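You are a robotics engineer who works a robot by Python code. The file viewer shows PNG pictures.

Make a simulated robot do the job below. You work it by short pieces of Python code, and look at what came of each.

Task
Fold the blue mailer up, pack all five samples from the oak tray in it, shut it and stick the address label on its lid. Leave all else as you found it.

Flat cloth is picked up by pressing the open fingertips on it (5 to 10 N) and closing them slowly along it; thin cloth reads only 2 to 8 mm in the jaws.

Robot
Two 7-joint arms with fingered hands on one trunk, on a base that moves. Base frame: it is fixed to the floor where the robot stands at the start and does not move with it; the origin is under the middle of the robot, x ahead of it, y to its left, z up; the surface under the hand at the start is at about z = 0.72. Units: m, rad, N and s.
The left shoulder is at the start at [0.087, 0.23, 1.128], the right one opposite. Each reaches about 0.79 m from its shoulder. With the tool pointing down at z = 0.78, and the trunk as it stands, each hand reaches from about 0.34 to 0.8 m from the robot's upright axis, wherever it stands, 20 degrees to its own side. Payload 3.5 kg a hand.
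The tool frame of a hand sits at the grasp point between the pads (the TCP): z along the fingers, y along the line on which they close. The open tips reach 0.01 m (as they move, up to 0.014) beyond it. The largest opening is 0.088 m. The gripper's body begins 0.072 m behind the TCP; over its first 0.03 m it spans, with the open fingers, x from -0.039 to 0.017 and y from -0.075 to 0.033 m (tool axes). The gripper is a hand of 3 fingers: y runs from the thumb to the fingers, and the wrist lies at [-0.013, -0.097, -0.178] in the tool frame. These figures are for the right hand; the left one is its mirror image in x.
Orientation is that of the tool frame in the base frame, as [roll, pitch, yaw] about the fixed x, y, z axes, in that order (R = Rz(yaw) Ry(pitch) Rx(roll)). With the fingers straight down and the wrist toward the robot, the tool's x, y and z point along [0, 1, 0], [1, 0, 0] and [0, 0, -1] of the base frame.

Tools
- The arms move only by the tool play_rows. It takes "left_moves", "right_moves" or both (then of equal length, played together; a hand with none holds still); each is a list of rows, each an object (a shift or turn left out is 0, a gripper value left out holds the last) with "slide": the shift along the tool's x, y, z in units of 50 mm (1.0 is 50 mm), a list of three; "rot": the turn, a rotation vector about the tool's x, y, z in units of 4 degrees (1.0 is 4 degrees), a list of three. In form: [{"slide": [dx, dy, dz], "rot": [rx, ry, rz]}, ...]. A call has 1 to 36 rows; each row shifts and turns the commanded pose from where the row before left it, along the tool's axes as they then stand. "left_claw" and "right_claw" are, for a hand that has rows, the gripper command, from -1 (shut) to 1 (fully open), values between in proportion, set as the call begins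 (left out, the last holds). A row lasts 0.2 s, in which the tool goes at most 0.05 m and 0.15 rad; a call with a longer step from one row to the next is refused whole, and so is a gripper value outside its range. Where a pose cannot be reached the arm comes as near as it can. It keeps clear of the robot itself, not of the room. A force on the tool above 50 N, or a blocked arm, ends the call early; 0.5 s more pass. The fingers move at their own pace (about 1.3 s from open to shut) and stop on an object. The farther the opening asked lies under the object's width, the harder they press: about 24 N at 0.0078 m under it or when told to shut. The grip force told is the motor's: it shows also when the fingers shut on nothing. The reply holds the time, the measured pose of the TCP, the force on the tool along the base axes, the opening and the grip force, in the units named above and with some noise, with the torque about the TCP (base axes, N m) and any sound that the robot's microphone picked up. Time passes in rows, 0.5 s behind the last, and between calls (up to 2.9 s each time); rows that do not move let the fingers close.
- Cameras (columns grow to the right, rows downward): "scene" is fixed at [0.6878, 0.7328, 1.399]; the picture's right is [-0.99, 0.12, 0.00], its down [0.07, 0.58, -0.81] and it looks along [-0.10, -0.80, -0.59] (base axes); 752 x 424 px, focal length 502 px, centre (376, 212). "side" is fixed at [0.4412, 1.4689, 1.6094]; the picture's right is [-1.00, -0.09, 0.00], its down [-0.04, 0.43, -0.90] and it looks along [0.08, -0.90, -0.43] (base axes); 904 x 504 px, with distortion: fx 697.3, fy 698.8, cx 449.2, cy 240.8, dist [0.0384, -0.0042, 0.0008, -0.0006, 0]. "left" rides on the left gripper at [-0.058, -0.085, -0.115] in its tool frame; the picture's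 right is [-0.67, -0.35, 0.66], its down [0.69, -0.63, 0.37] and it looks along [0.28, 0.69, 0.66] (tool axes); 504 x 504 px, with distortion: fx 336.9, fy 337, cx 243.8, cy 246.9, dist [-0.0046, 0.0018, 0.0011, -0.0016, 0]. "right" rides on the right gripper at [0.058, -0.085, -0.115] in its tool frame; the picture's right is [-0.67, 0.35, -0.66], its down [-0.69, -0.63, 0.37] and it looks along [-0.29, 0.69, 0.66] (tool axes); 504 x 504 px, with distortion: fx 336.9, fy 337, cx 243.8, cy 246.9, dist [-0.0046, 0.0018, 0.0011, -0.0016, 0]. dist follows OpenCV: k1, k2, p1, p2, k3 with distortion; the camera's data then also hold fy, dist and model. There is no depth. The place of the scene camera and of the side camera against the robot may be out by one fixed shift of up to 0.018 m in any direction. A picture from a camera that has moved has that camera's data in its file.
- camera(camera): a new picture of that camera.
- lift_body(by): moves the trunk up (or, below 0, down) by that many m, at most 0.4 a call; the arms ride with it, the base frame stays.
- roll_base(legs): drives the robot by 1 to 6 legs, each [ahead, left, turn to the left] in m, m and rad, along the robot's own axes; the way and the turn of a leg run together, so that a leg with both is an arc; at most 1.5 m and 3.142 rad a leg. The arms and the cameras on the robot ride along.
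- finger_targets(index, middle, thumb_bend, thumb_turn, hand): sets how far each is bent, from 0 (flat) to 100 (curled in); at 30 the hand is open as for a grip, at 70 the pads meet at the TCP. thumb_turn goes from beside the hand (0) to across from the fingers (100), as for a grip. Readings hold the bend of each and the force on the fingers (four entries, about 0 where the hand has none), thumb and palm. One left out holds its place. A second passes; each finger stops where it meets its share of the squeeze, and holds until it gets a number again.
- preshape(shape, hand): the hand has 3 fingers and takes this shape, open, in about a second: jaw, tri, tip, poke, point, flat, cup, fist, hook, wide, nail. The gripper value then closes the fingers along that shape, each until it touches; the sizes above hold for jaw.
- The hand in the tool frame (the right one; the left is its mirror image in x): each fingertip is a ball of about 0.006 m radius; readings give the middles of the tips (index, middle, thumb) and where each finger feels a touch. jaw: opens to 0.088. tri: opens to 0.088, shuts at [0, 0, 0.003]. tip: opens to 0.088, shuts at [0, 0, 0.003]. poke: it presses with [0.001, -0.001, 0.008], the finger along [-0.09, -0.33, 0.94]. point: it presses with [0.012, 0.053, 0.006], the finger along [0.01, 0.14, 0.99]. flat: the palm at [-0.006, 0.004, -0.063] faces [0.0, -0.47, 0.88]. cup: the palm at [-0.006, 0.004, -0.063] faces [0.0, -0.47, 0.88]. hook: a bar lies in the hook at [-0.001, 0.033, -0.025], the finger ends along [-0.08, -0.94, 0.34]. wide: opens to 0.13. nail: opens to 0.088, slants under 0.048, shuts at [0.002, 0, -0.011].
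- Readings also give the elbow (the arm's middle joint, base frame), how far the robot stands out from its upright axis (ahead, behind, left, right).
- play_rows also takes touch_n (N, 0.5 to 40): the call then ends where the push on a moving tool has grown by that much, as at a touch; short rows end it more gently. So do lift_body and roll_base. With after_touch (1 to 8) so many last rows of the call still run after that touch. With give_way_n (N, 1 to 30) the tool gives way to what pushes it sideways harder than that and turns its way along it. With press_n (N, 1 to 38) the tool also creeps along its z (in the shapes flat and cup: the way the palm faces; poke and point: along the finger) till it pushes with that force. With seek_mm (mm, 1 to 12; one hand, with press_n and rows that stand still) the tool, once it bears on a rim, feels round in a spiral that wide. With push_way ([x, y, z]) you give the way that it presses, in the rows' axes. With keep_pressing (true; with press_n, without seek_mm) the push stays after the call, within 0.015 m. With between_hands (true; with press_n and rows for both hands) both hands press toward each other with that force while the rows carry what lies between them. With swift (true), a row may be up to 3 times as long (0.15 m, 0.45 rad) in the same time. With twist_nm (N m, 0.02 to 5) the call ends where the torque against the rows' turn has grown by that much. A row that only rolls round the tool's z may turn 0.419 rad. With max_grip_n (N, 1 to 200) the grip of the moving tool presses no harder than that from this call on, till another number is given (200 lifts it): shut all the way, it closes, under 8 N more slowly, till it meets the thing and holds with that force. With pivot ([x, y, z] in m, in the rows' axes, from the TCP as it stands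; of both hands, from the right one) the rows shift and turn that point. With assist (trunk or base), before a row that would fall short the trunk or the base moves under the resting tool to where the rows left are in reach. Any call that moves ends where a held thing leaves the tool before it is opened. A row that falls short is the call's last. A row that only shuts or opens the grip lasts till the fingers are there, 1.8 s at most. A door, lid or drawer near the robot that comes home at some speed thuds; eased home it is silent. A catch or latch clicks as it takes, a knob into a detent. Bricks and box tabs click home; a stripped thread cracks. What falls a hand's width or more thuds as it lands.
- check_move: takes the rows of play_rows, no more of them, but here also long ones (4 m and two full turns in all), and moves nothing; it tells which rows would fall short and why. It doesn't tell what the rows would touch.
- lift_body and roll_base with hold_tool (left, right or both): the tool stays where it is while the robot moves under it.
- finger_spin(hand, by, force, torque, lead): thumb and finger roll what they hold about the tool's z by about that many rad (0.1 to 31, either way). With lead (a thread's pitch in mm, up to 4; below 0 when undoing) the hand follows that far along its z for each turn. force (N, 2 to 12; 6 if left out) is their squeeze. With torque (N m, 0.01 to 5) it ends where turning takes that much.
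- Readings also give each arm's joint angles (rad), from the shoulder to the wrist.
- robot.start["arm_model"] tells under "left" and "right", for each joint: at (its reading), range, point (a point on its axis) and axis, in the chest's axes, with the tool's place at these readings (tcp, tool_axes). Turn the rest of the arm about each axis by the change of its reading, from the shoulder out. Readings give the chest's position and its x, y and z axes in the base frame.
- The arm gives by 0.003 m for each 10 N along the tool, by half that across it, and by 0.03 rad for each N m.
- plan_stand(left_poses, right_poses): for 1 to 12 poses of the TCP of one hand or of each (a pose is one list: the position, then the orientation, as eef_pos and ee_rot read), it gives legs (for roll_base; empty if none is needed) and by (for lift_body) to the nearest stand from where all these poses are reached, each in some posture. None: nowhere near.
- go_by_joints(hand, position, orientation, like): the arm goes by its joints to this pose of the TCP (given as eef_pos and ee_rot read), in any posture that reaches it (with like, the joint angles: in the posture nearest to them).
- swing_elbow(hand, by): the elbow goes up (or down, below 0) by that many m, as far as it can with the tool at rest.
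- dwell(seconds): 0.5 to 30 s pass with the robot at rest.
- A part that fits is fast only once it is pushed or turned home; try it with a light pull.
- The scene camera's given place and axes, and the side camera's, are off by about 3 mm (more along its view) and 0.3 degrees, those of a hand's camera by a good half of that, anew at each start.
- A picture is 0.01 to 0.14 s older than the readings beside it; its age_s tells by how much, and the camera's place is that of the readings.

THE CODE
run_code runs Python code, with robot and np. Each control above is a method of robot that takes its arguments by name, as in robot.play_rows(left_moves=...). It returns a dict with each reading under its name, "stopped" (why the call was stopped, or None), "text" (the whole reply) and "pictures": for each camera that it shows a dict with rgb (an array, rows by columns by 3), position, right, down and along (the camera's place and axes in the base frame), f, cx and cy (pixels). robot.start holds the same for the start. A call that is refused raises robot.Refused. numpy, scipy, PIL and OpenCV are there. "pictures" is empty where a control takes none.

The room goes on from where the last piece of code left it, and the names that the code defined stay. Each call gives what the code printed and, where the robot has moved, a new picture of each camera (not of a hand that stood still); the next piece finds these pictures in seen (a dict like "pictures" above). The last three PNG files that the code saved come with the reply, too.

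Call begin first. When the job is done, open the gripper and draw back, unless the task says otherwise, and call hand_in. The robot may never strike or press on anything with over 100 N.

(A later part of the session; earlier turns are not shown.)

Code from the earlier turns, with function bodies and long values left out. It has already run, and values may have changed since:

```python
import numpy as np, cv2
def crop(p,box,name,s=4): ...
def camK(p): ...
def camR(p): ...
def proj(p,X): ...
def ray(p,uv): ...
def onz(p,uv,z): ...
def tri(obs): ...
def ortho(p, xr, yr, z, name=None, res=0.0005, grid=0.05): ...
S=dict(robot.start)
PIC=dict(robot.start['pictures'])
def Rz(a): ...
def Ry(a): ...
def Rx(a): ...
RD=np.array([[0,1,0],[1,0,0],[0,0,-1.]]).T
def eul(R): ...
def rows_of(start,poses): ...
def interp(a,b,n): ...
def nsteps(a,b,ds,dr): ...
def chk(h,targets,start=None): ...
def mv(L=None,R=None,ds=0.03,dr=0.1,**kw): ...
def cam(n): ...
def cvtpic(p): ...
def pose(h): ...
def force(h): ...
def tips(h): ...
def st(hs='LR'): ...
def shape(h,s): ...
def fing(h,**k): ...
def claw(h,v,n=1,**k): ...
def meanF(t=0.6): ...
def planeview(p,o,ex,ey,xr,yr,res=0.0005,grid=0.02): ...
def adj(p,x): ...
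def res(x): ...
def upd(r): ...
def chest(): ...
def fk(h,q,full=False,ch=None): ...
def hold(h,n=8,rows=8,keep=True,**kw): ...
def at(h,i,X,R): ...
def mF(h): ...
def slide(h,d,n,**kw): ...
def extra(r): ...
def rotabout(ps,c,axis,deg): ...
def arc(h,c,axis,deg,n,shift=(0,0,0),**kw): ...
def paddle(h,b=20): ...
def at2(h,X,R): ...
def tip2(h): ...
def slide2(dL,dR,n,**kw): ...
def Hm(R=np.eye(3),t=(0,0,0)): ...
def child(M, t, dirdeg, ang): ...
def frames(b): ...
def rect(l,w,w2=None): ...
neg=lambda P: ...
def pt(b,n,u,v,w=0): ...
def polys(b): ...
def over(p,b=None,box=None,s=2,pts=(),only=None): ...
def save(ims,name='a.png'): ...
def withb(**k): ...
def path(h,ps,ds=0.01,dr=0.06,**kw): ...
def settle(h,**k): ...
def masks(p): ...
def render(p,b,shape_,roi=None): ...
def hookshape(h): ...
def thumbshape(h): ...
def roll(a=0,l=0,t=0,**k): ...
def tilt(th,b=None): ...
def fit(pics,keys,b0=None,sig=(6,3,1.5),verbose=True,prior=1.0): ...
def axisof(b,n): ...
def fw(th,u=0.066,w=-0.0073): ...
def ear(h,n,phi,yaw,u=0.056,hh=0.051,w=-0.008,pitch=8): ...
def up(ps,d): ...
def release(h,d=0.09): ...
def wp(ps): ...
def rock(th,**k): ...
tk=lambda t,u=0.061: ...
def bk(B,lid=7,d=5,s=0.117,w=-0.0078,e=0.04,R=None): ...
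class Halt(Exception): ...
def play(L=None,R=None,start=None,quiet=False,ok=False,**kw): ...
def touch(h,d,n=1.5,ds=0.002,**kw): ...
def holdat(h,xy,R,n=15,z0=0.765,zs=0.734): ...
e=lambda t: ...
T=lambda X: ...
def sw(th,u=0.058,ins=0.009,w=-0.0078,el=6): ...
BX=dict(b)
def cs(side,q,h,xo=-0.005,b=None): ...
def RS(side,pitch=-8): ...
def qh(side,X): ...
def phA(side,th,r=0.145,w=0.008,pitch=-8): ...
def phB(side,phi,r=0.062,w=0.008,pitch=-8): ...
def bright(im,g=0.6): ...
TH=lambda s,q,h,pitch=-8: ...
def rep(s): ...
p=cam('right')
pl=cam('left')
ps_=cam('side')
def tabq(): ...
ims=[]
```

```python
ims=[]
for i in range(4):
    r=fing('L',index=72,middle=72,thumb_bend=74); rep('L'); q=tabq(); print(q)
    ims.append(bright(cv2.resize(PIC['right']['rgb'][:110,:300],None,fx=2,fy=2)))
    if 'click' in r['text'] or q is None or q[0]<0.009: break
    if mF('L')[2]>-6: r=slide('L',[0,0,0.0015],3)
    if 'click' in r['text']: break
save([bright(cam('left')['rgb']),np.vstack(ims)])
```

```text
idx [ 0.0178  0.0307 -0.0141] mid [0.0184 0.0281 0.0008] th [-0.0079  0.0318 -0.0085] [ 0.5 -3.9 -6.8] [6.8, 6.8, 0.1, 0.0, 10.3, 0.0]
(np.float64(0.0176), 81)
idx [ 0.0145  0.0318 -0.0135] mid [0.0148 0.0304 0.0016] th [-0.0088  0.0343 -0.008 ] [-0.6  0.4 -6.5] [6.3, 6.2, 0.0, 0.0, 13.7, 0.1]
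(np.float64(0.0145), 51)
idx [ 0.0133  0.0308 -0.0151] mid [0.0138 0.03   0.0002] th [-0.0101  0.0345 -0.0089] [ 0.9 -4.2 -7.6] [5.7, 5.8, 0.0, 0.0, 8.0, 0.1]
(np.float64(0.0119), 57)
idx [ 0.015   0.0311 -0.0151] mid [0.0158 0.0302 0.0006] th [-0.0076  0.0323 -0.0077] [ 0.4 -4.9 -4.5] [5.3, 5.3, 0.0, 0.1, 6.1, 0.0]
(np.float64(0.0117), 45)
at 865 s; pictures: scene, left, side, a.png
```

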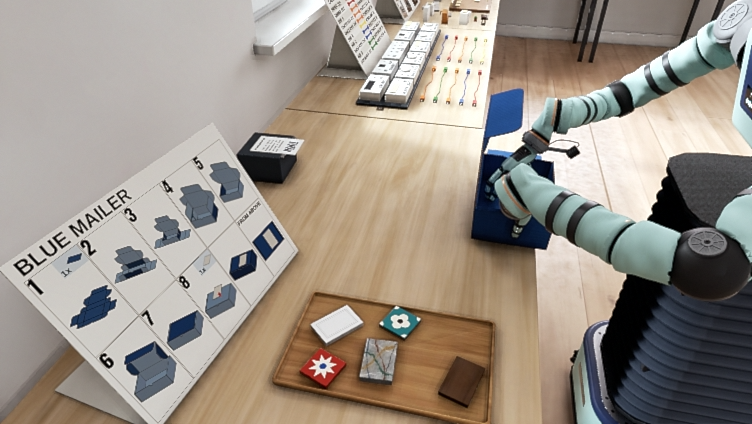

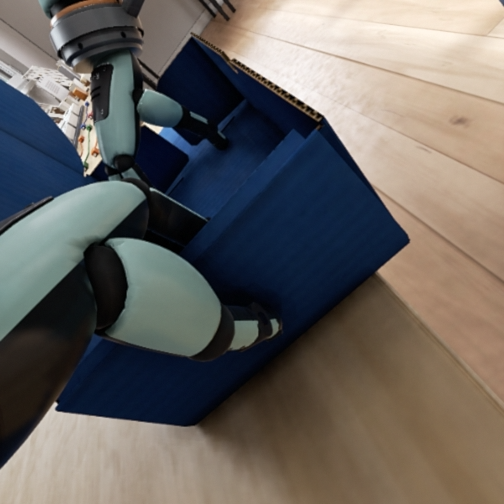

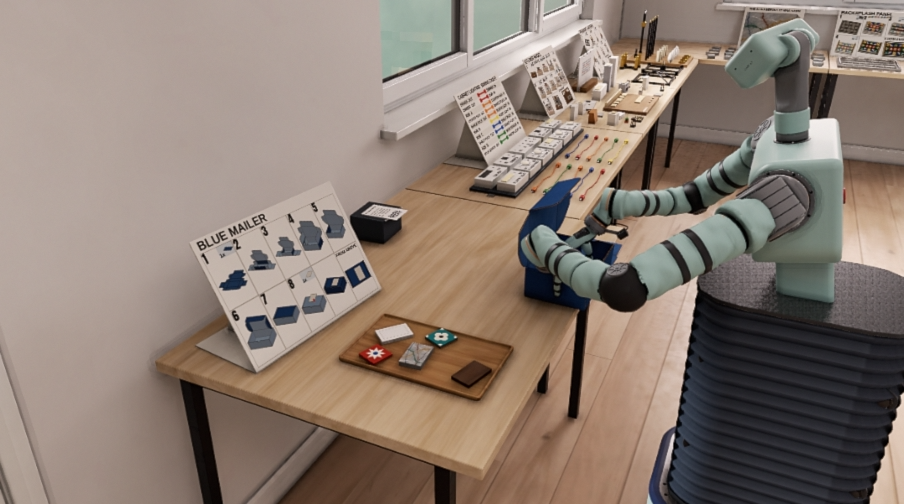

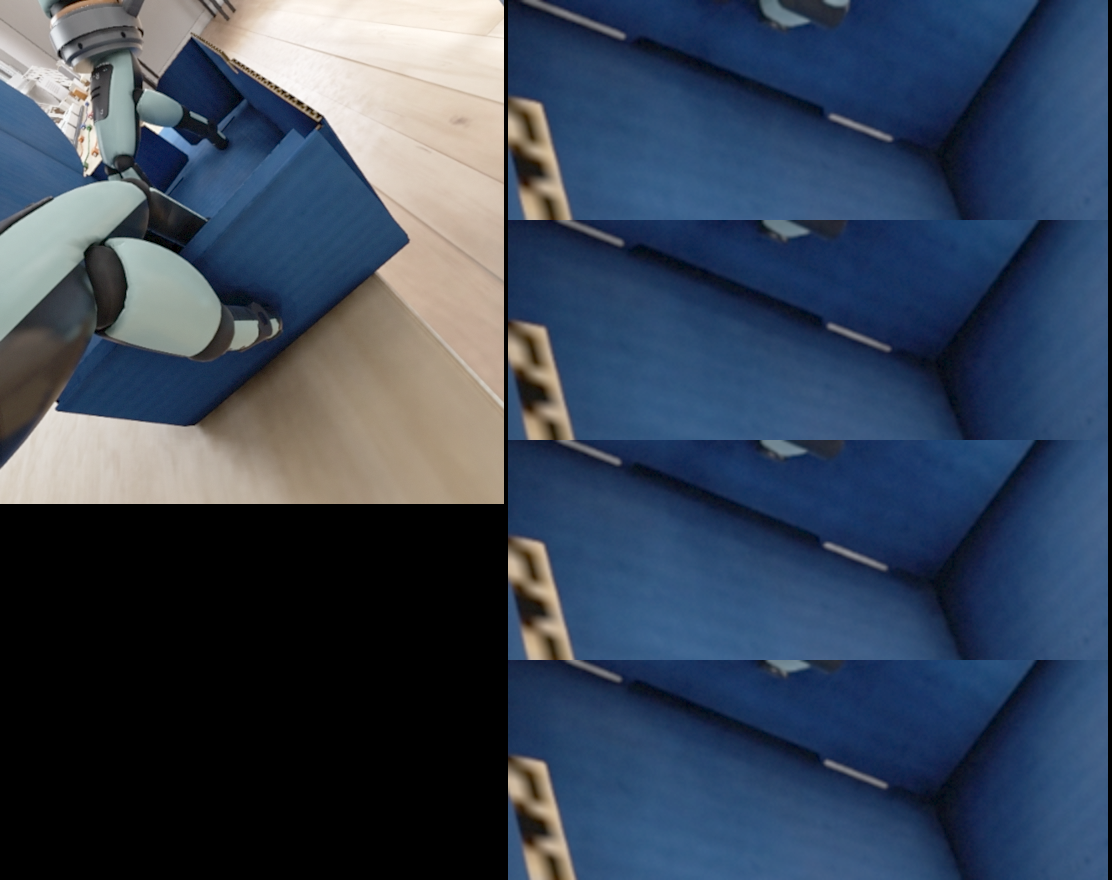

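```python
ims=[]
for v in (78,84):
    r=fing('L',index=v,middle=v,thumb_bend=78); rep('L'); q=tabq(); print(q)
    ims.append(bright(cv2.resize(PIC['right']['rgb'][:110,:300],None,fx=2.5,fy=2.5)))
    if 'click' in r['text']: break
save([bright(cam('left')['rgb']),np.vstack(ims)])
```

```text
idx [ 0.0131  0.0311 -0.0139] mid [0.0143 0.0308 0.0013] th [-0.0086  0.0337 -0.0083] [ 0.5 -4.7 -6.1] [6.7, 6.1, 0.0, 0.0, 8.3, 0.0]
(np.float64(0.0111), 32)
idx [ 0.0107  0.0306 -0.0145] mid [0.0112 0.0302 0.0013] th [-0.0058  0.035  -0.0093] [ 0.9  2.6 -6.4] [6.8, 6.8, 0.0, 0.0, 16.7, 0.1]
(np.float64(0.0052), 2)
at 871 s; pictures: scene, left, side, a.png
```

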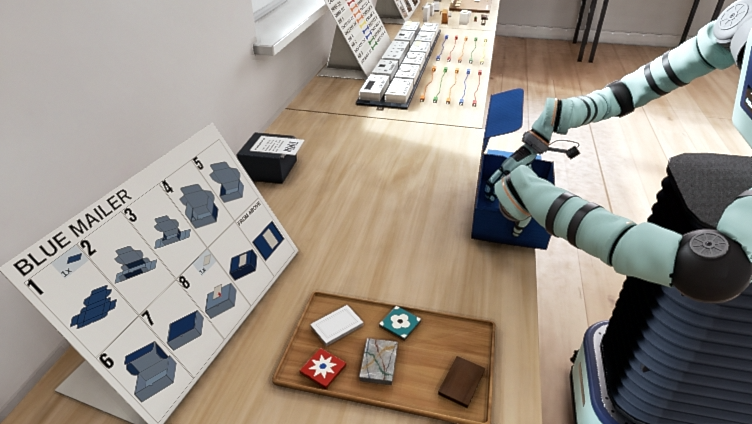

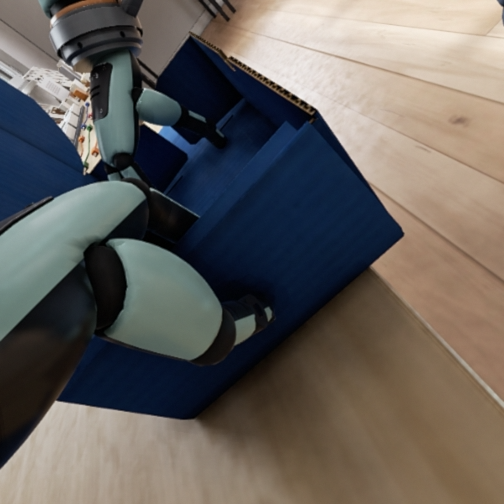

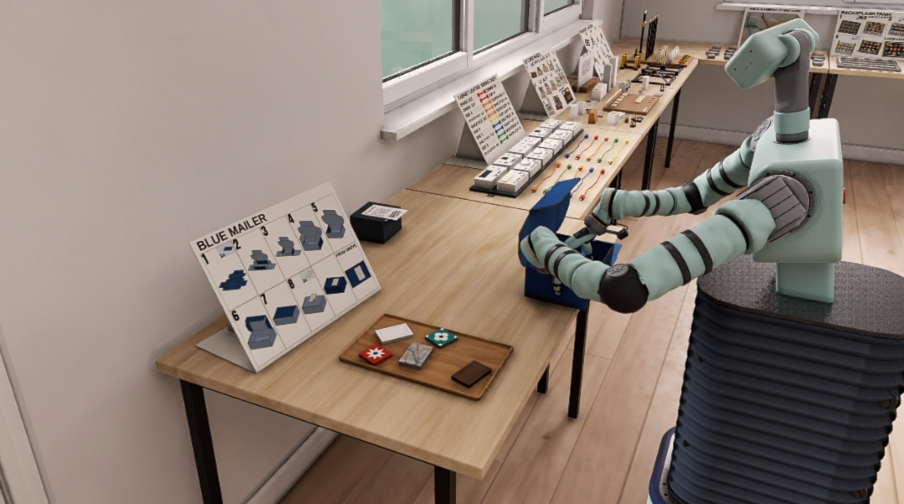

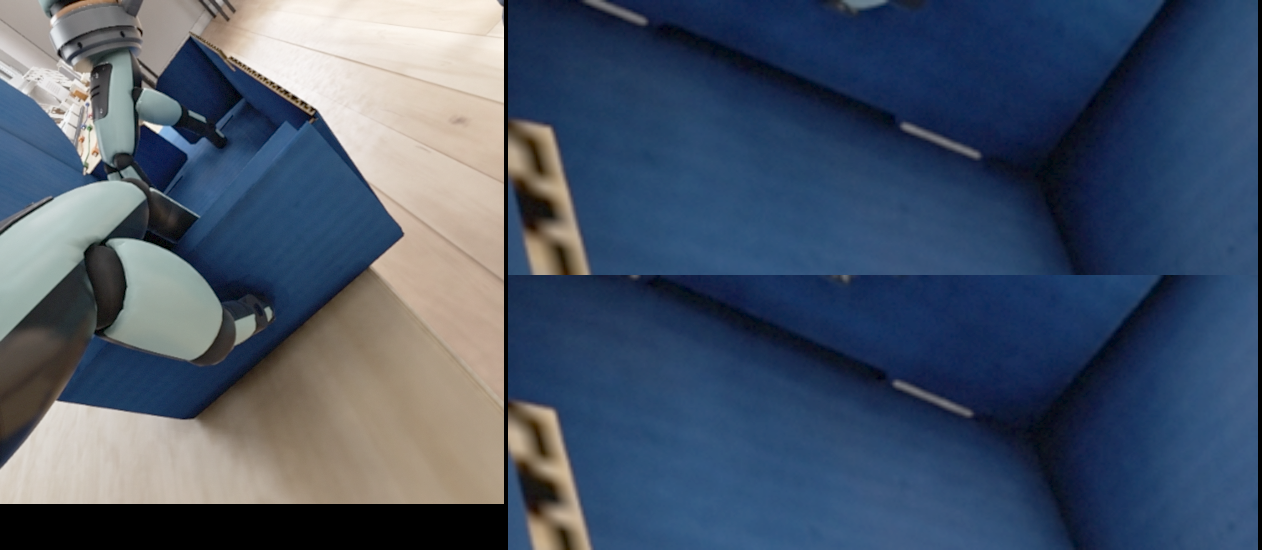

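```python
ims=[]
for i in range(4):
    r=slide('L',[0,0,-0.0025],3); rep('L'); cam('right')
    ims.append(bright(cv2.resize(PIC['right']['rgb'][:110,:300],None,fx=2,fy=2)))
    if mF('L')[2]>6: break
save([bright(cam('left')['rgb']),np.vstack(ims)])
```

```text
idx [ 0.0112  0.0289 -0.0134] mid [0.0107 0.0288 0.0028] th [-0.0063  0.0354 -0.0076] [-1.3  4.2 -1.4] [7.1, 7.6, 0.0, 0.1, 18.8, 0.0]
idx [ 0.0111  0.029  -0.0121] mid [0.0106 0.0284 0.0028] th [-0.0064  0.035  -0.0076] [-1.3  4.3  0.2] [7.3, 7.7, 0.1, 0.0, 19.4, 0.1]
idx [ 0.0096  0.0303 -0.0142] mid [0.0091 0.0298 0.0015] th [-0.0079  0.0363 -0.0088] [0.2 5.3 4.2] [7.6, 7.9, 0.0, 0.0, 20.8, 0.1]
  >> heard: click, click
idx [ 0.01    0.0284 -0.0143] mid [0.0085 0.0274 0.0014] th [-0.0076  0.0343 -0.0089] [0.3 6.1 8.9] [7.9, 8.0, 0.1, 0.1, 22.1, 0.0]
at 879 s; pictures: scene, side, a.png
```

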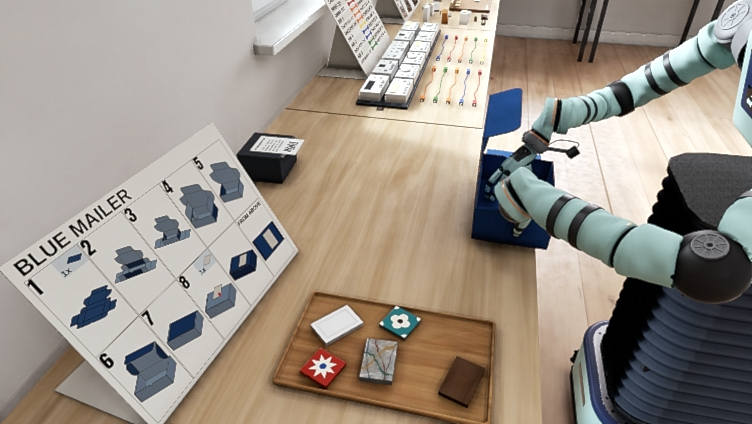

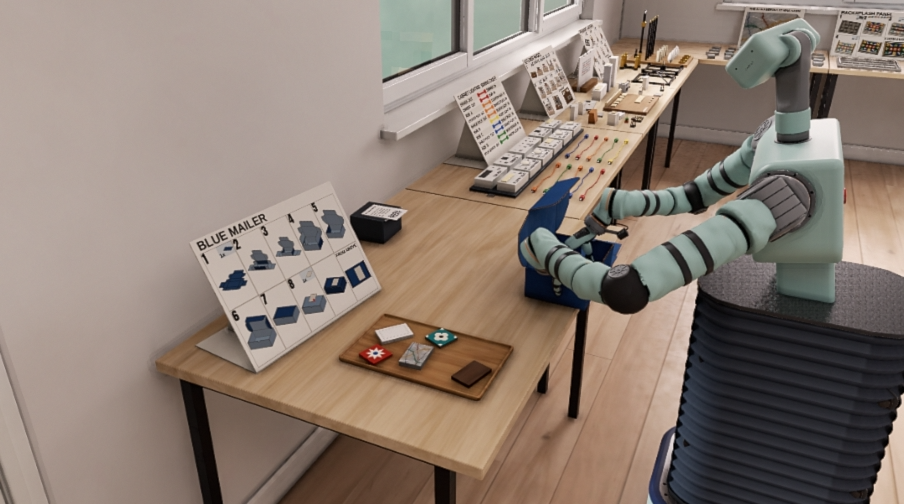

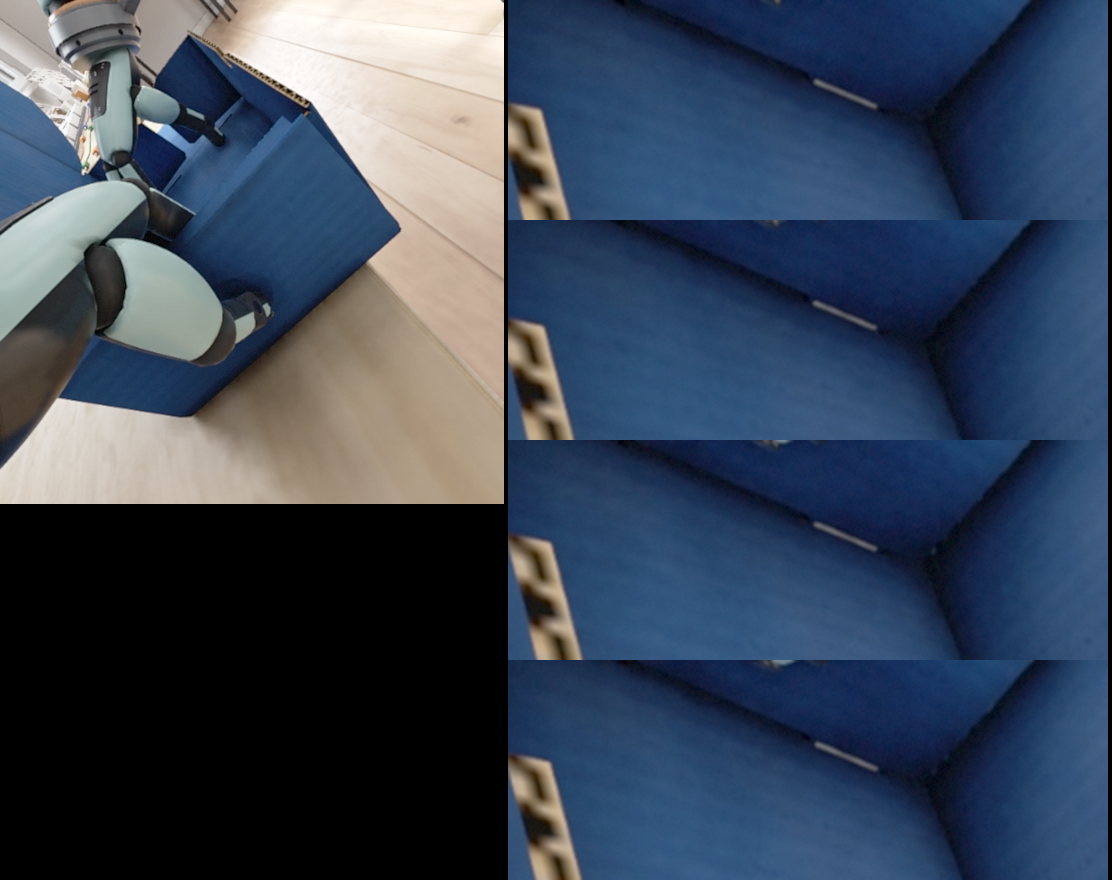

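```python
slide('L',[0,0,-0.0015],3); rep('L')
fing('L',index=50,middle=50,thumb_bend=55); rep('L')
fing('L',index=45,middle=45,thumb_bend=45); rep('L')
slide('L',[0,0,0.075],15)
mv(L=([0.27,0.12,0.90],Rz(-70)@Ry(10)@RD))
BX.update(L=90,L1=90,L2=90,eFL=90,eBL=90)
b=fit([cam('scene'),cam('side'),cam('left')],['x','y','yaw','lid','F'])
save([bright(over(PIC['left'],b,s=1.2,only=['base','L','L1','L2','lid'])),bright(cam('right')['rgb'])])
```

```text
idx [ 0.0099  0.028  -0.0141] mid [0.0097 0.0262 0.0019] th [-0.0077  0.0338 -0.0087] [-0.7  6.8 13.2] [8.4, 8.3, 0.0, 0.0, 22.8, 0.1]
  >> heard: click, click
idx [ 0.0239  0.0267 -0.0149] mid [0.0231 0.0264 0.    ] th [-0.0279  0.023  -0.0053] [ 0.  -0.2 -0. ] [0.0, 0.1, 0.1, 0.0, 0.0, 0.0]
idx [ 0.0288  0.0273 -0.0148] mid [0.0283 0.0266 0.0004] th [-0.0381  0.0223 -0.0044] [-0.3  0.  -0. ] [0.0, 0.0, 0.0, 0.0, 0.1, 0.0]
fit 590 {'x': 0.3043, 'y': -0.0535, 'yaw': -1.1, 'lid': -0.4, 'F': 86.9}
at 894 s; pictures: scene, left, side, a.png
```

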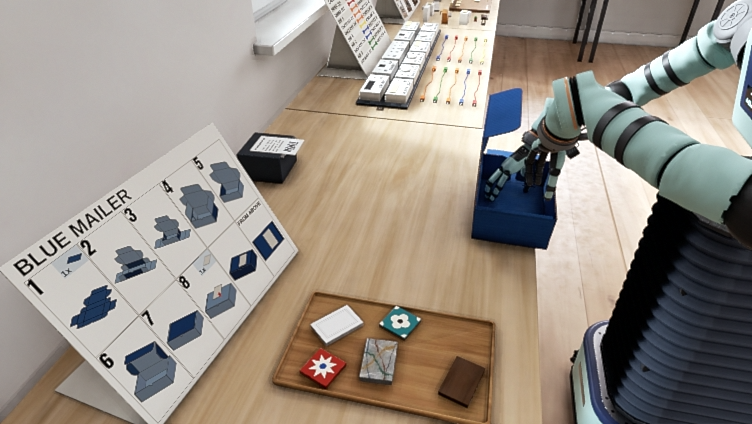

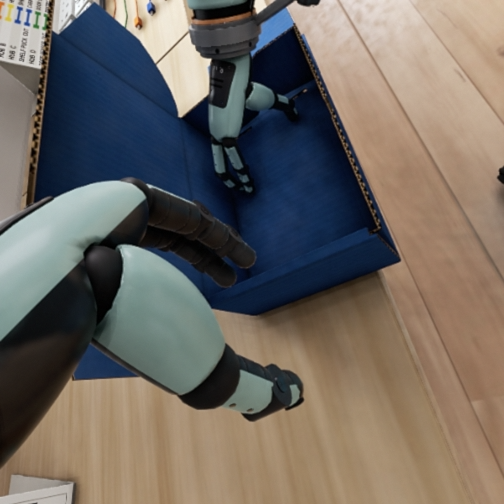

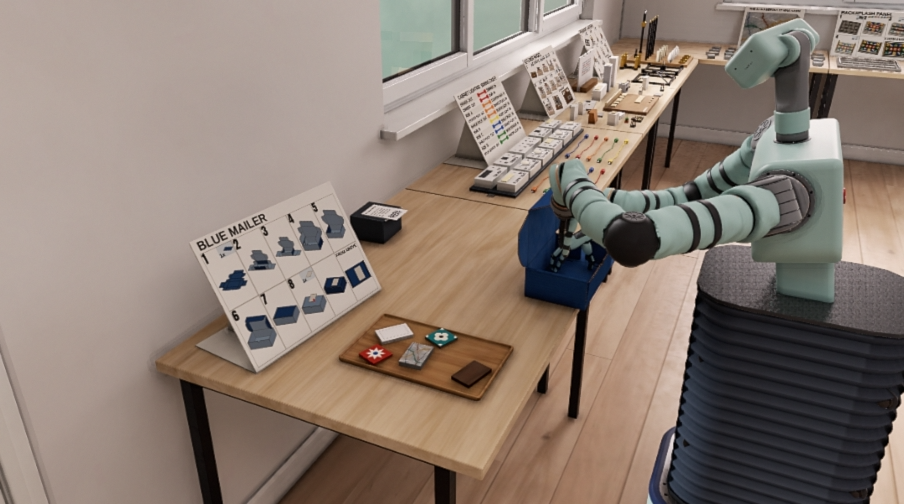

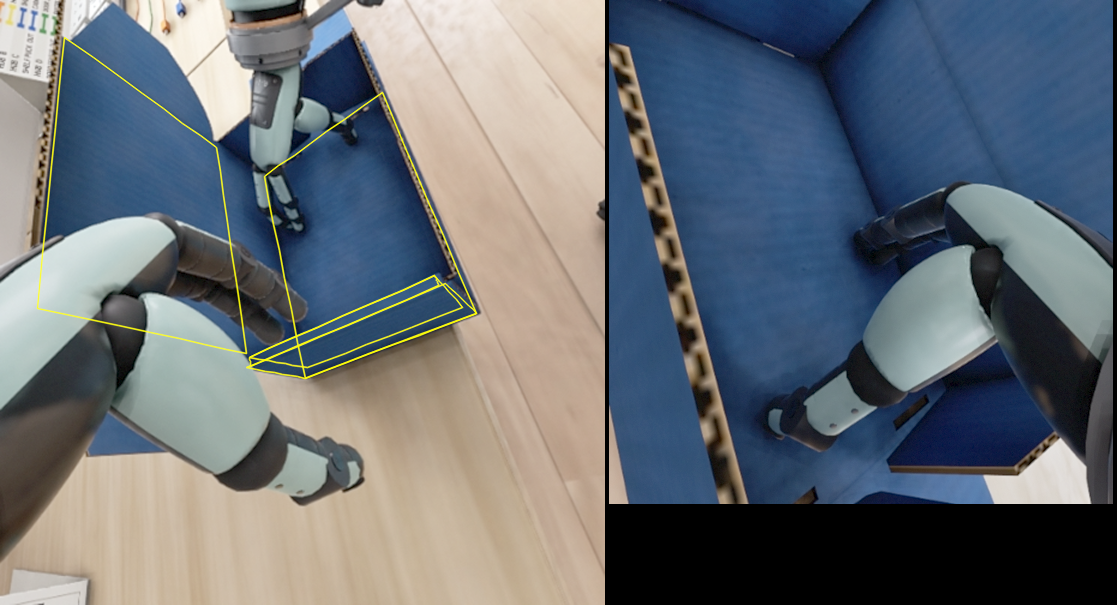

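```python
BX=dict(b); BX.update(F=89,lid=-1)
i0=cam('right')['rgb'].copy()
print(qh('L',onz(PIC['right'],[(171,49)],0.7235)[0]))
shape('L','poke'); meanF(0.6)
Rp=RS('L',0)
mv(L=at('L',0,cs('L',0.005,0.11,xo=0.0),Rp),ds=0.02)
mv(L=at('L',0,cs('L',0.005,0.096,xo=0.0),Rp),ds=0.01)
touch('L',[0,0,-0.015],n=1.5,ds=0.001); rep('L')
hold('L',8,keep=False); rep('L')
i1=cam('right')['rgb'].copy()
hold('L',16,keep=False); rep('L')
slide('L',[0,0,0.02],8); rep('L')
i2=cam('right')['rgb'].copy()
save(np.vstack([bright(cv2.resize(i[:90,40:280],None,fx=4,fy=4,interpolation=cv2.INTER_CUBIC)) for i in (i0,i1,i2)]))
```

```text
[0.0086 0.0035 0.0397]
  >> stopped in row 13 (left hand): touch
idx [0.0039 0.0866 0.0002] mid [0.0019 0.129  0.0095] th [ 0.0017  0.1232 -0.0038] [-0.2  0.2  0.9] [1.1, 0.1, 0.0, 0.1, 0.0, 0.0]
idx [ 0.0049  0.0853 -0.0002] mid [0.0009 0.1287 0.01  ] th [ 0.0008  0.1229 -0.0033] [-1.3  0.6  9.2] [9.0, 0.0, 0.0, 0.0, 0.0, 0.0]
idx [0.0053 0.0847 0.0016] mid [0.002  0.1264 0.0111] th [ 0.002   0.1207 -0.0022] [-1.1 -3.9 13.8] [16.7, 0.0, 0.0, 0.0, 0.0, 0.0]
idx [0.0015 0.0971 0.0019] mid [-0.0016  0.1407  0.0118] th [-0.0017  0.1349 -0.0015] [ 0.2  0.2 -0.4] [0.1, 0.0, 0.0, 0.0, 0.0, 0.0]
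at 913 s; pictures: scene, left, side, a.png
```

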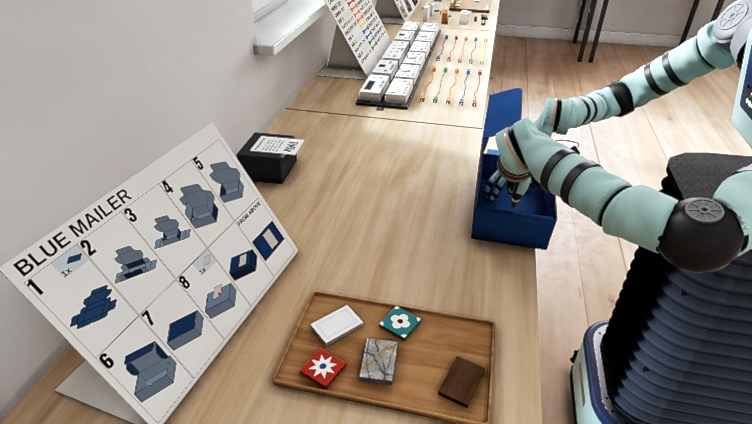

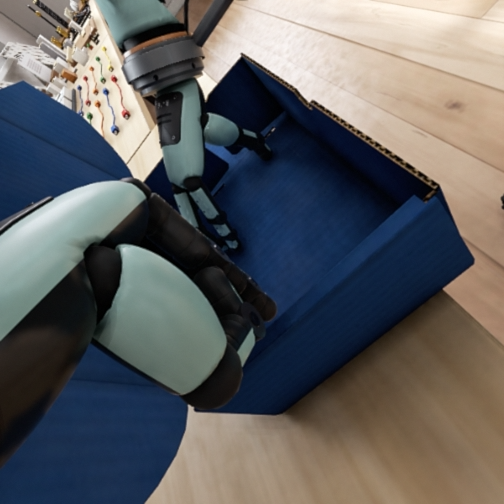

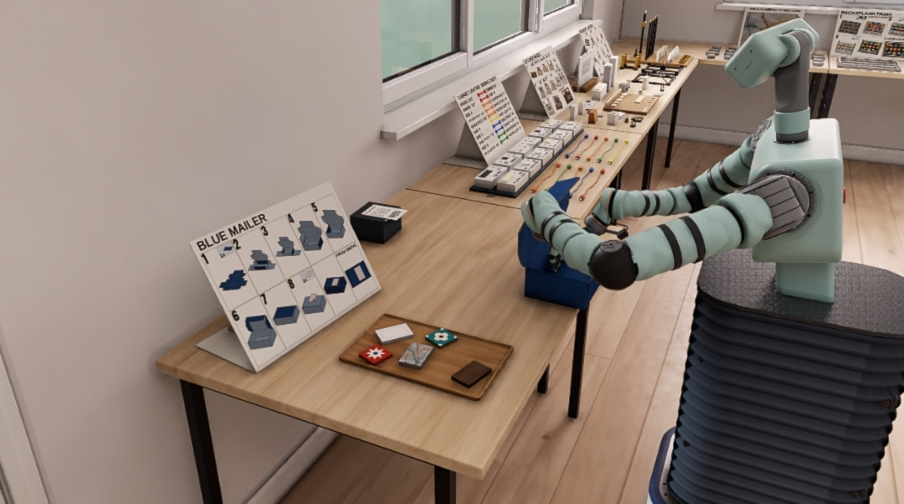

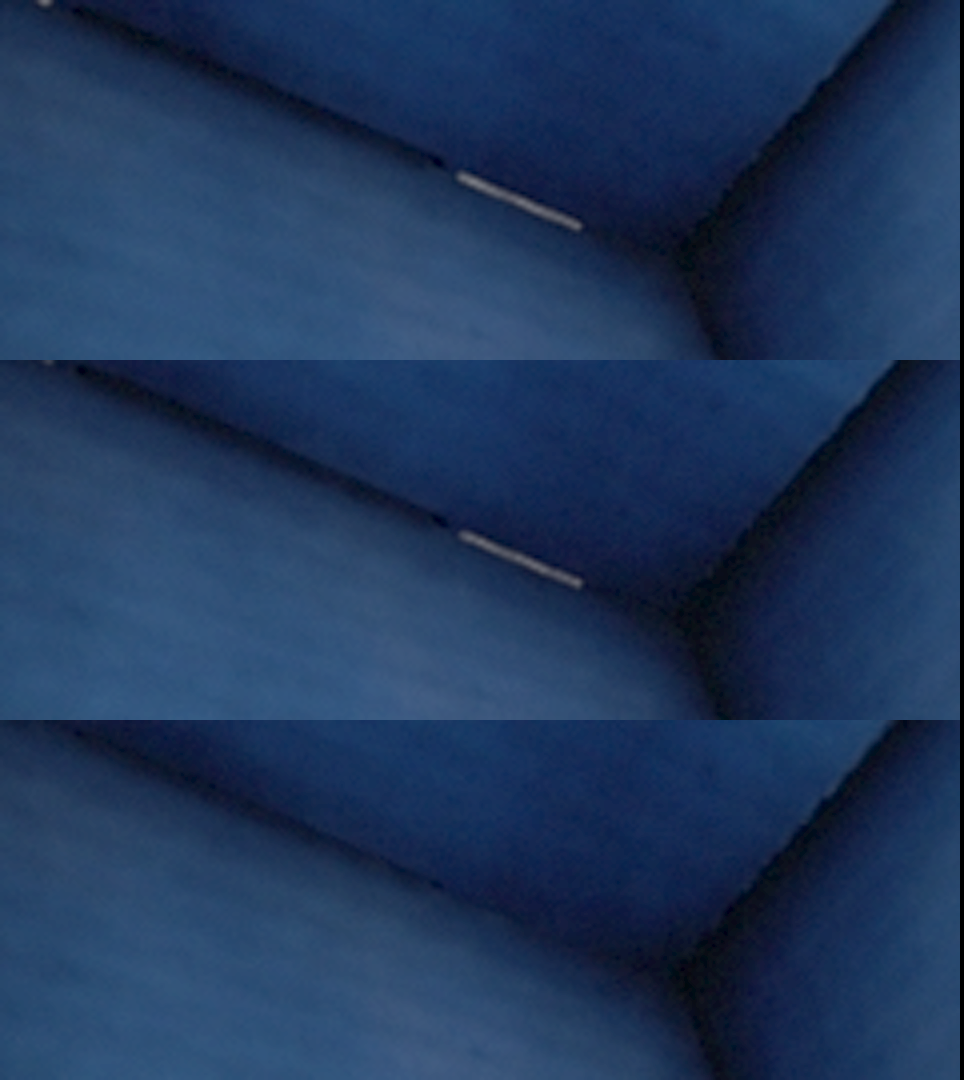

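```python
_upd0=upd
def upd(r):
    for l in r.get('text','').split('\n'):
        if l.startswith('heard'): print('  SOUND',l,'t',r.get('t'))
    return _upd0(r)
def extra(r):
    keys=tuple(k+':' for k in robot.start.keys())+('heard',)
    for l in r['text'].split('\n'):
        if l.strip() and not l.startswith(keys) and 'joints allow' not in l and 'mean force' not in l and '_touch:' not in l and 'still pressing' not in l: print('  >>',l.replace('; the commanded pose now lies on the row\'s line, as far along as the tool got','').replace('the force on the tool changed by as much as was asked','touch'))
mv(L=([0.26,0.16,0.88],Rz(-50)@RD))
shape('L','jaw')
release('R',0.115)
mv(R=([0.27,-0.26,0.88],Rz(10)@RD))
shape('R','point')
BX=fit([cam('scene'),cam('side'),cam('left'),cam('right')],['x','y','yaw','lid','dR','dL','tuck'])
RLb=Rz(-35)@Ry(-1.5)@RD
xy=(BX['x']+0.003,BX['y']+0.052)
mv(L=([xy[0]-0.005,xy[1],0.85],RLb),ds=0.02)
holdat('L',xy,RLb,20,z0=0.75)
BX=fit([cam('scene'),cam('side'),cam('right')],['x','y','yaw','lid','dR'])
save([bright(cam('left')['rgb']),over(PIC['right'],BX,s=1)])
```

```text
fit 745 {'x': 0.3021, 'y': -0.0516, 'yaw': -1.3, 'lid': -1.6, 'dR': 9.9, 'dL': 2.5, 'tuck': 67.9}
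L [ 0.3045 -0.0002  0.7307] z [ 0.04 -0.02 -1.  ] y [ 0.82 -0.57  0.04] F [-2.   4.3 20.7] w 0.0799 jaw ff [0.0, 12.6, 0.0, 0.1, 8.5, 0.1] q [ 1.02  0.74 -1.13  1.81  0.87 -1.12  1.08]
fit 439 {'x': 0.3012, 'y': -0.0515, 'yaw': -1.2, 'lid': -1.7, 'dR': 10.6}
at 936 s; pictures: scene, right, left, side, a.png
```

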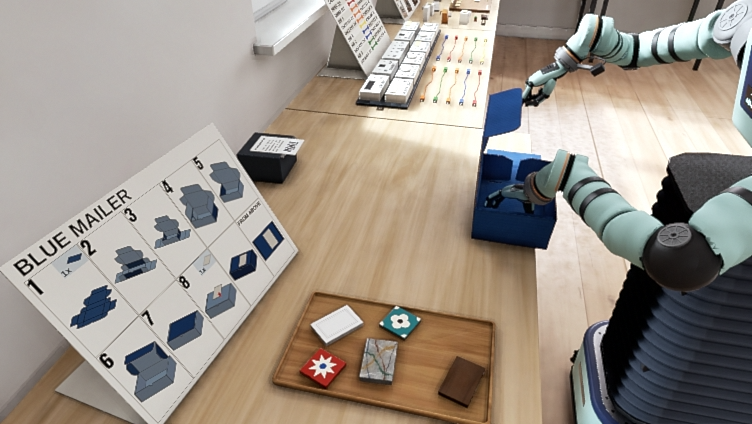

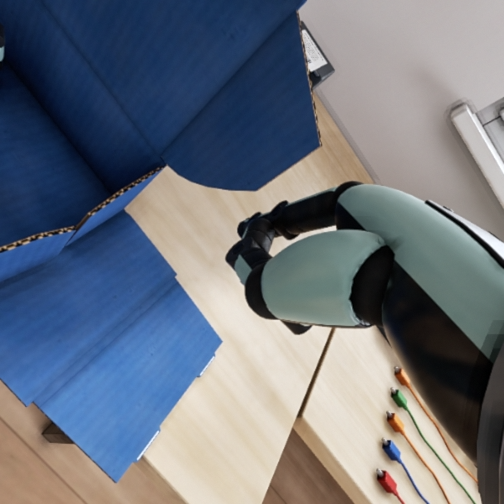

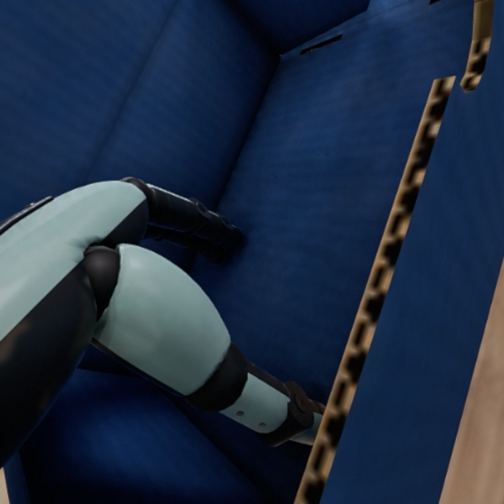

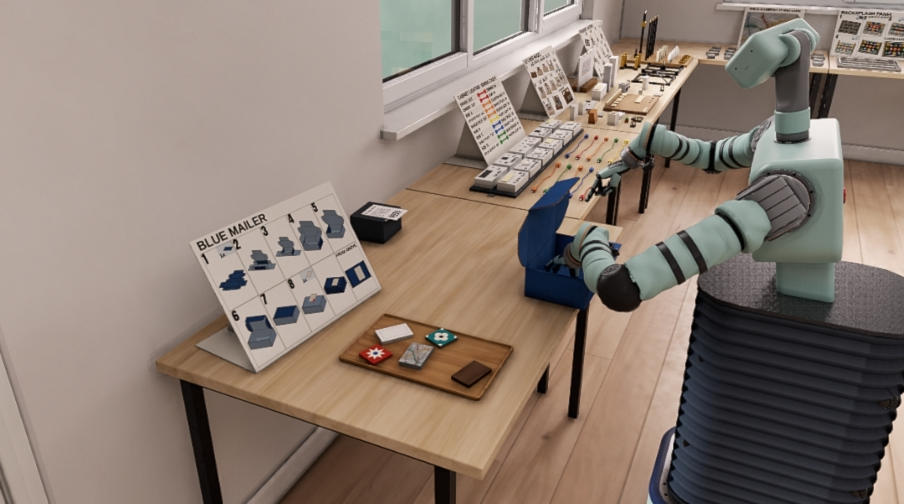

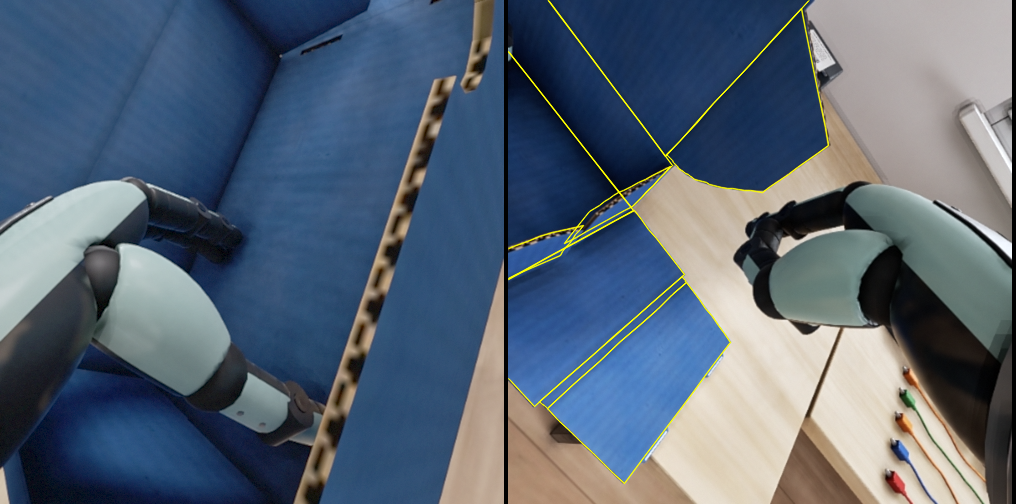

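```python
Rq=Rz(-2)@Ry(-20)@RD
df=lambda d,lid,B: at('R',0,pt(withb(dR=d,lid=lid,B=B),'dR',0.056,0.072,0.0078),Rq)
ps=[df(35,-1.7,90),df(12,-1.7,90),df(-8,-5,88),df(-26,-7,87)]
print(chk('R',ps).split('\n')[0])
path('R',ps[:1],ds=0.015); path('R',ps[1:],ds=0.005,touch_n=4)
meanF(0.8); print(mF('R'),S['right_finger forces'])
b=fit([cam('scene'),cam('side'),cam('right')],['B','lid','dR'],withb(dR=-24,lid=-7,B=87))
i1=over(PIC['right'],b,s=1)
path('R',[df(12,-1.7,90),df(40,-1.7,90)],ds=0.008)
b=fit([cam('scene'),cam('side'),cam('right')],['B','lid','dR'],withb(dR=-2))
save([i1,over(PIC['right'],b,s=1)])
```

```text
every row is in reach
[-1.7404 -0.5382  0.34  ] [1.5, 0.0, 0.0, 0.0, 0.1, 0.0]
fit 570 {'B': 84.8, 'lid': -7.4, 'dR': -19.0}
fit 727 {'B': 85.6, 'lid': -2.4, 'dR': -7.5}
at 949 s; pictures: scene, right, side, a.png
```

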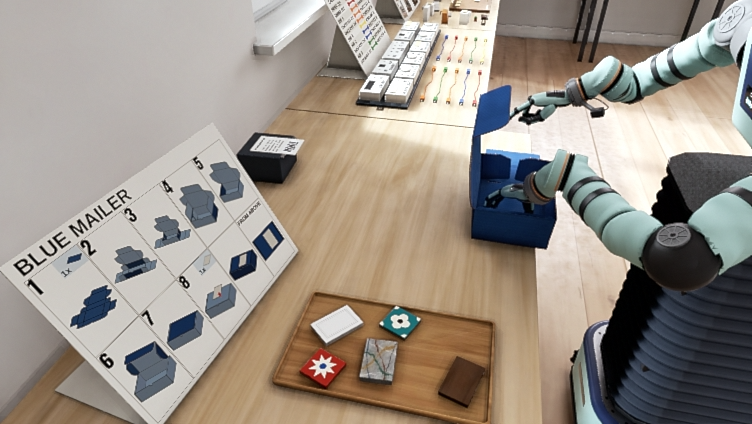

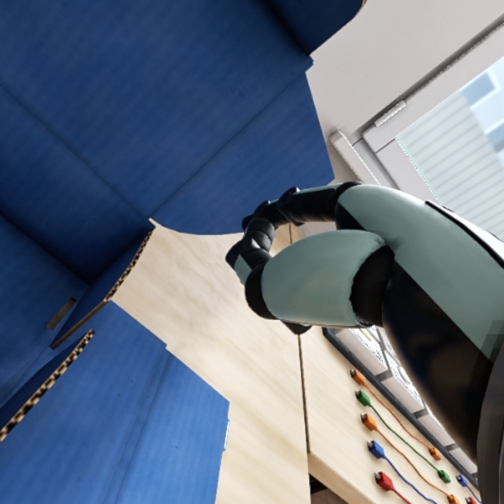

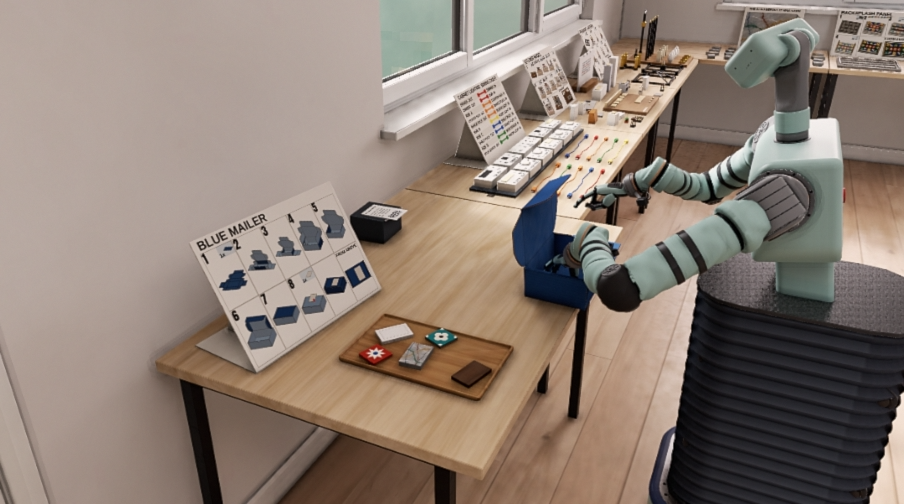

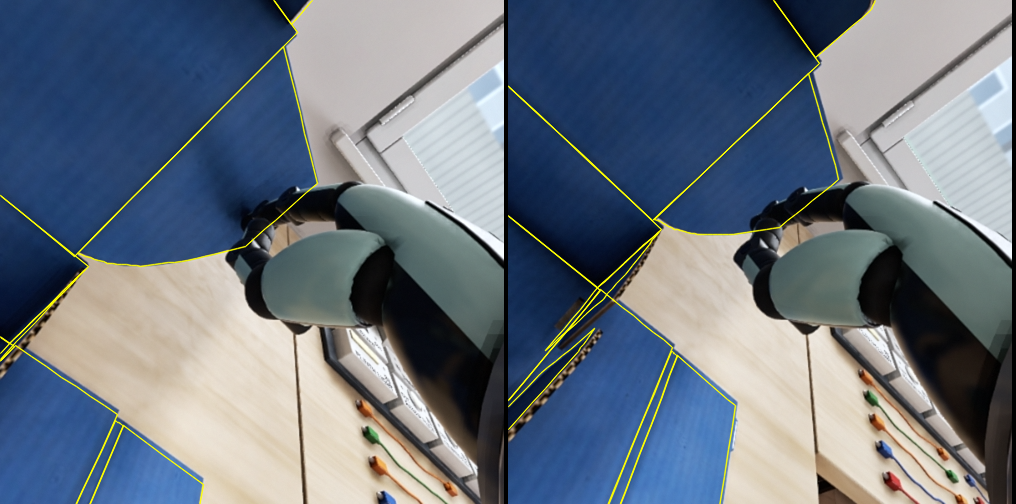

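```python
ps=cam('scene'); pd=cam('side'); pr=cam('right'); pl=cam('left')
save([over(ps,b,s=2)],'a.png'); save([over(pd,None,s=1.5)],'b.png'); save([over(pl,b,s=1.5),over(pr,b,s=1.5)],'c.png'); st()
```

```text
L [ 0.3044 -0.0001  0.7308] z [ 0.03 -0.02 -1.  ] y [ 0.82 -0.57  0.03] F [-1.6  2.2 20.2] w 0.0766 jaw ff [0.0, 10.8, 0.1, 0.0, 8.5, 0.1] q [ 1.02  0.74 -1.13  1.81  0.88 -1.13  1.08]
R [ 0.2866 -0.209   0.8523] z [ 0.34 -0.02 -0.94] y [ 0.94 -0.03  0.34] F [-0.1  0.4 -1.2] w 0.0 point ff [0.0, 0.0, 0.1, 0.0, 0.1, 0.0] q [ 0.64  0.74 -0.64  2.33  0.63 -1.91  1.66]
at 951 s; pictures: a.png, b.png, c.png
```

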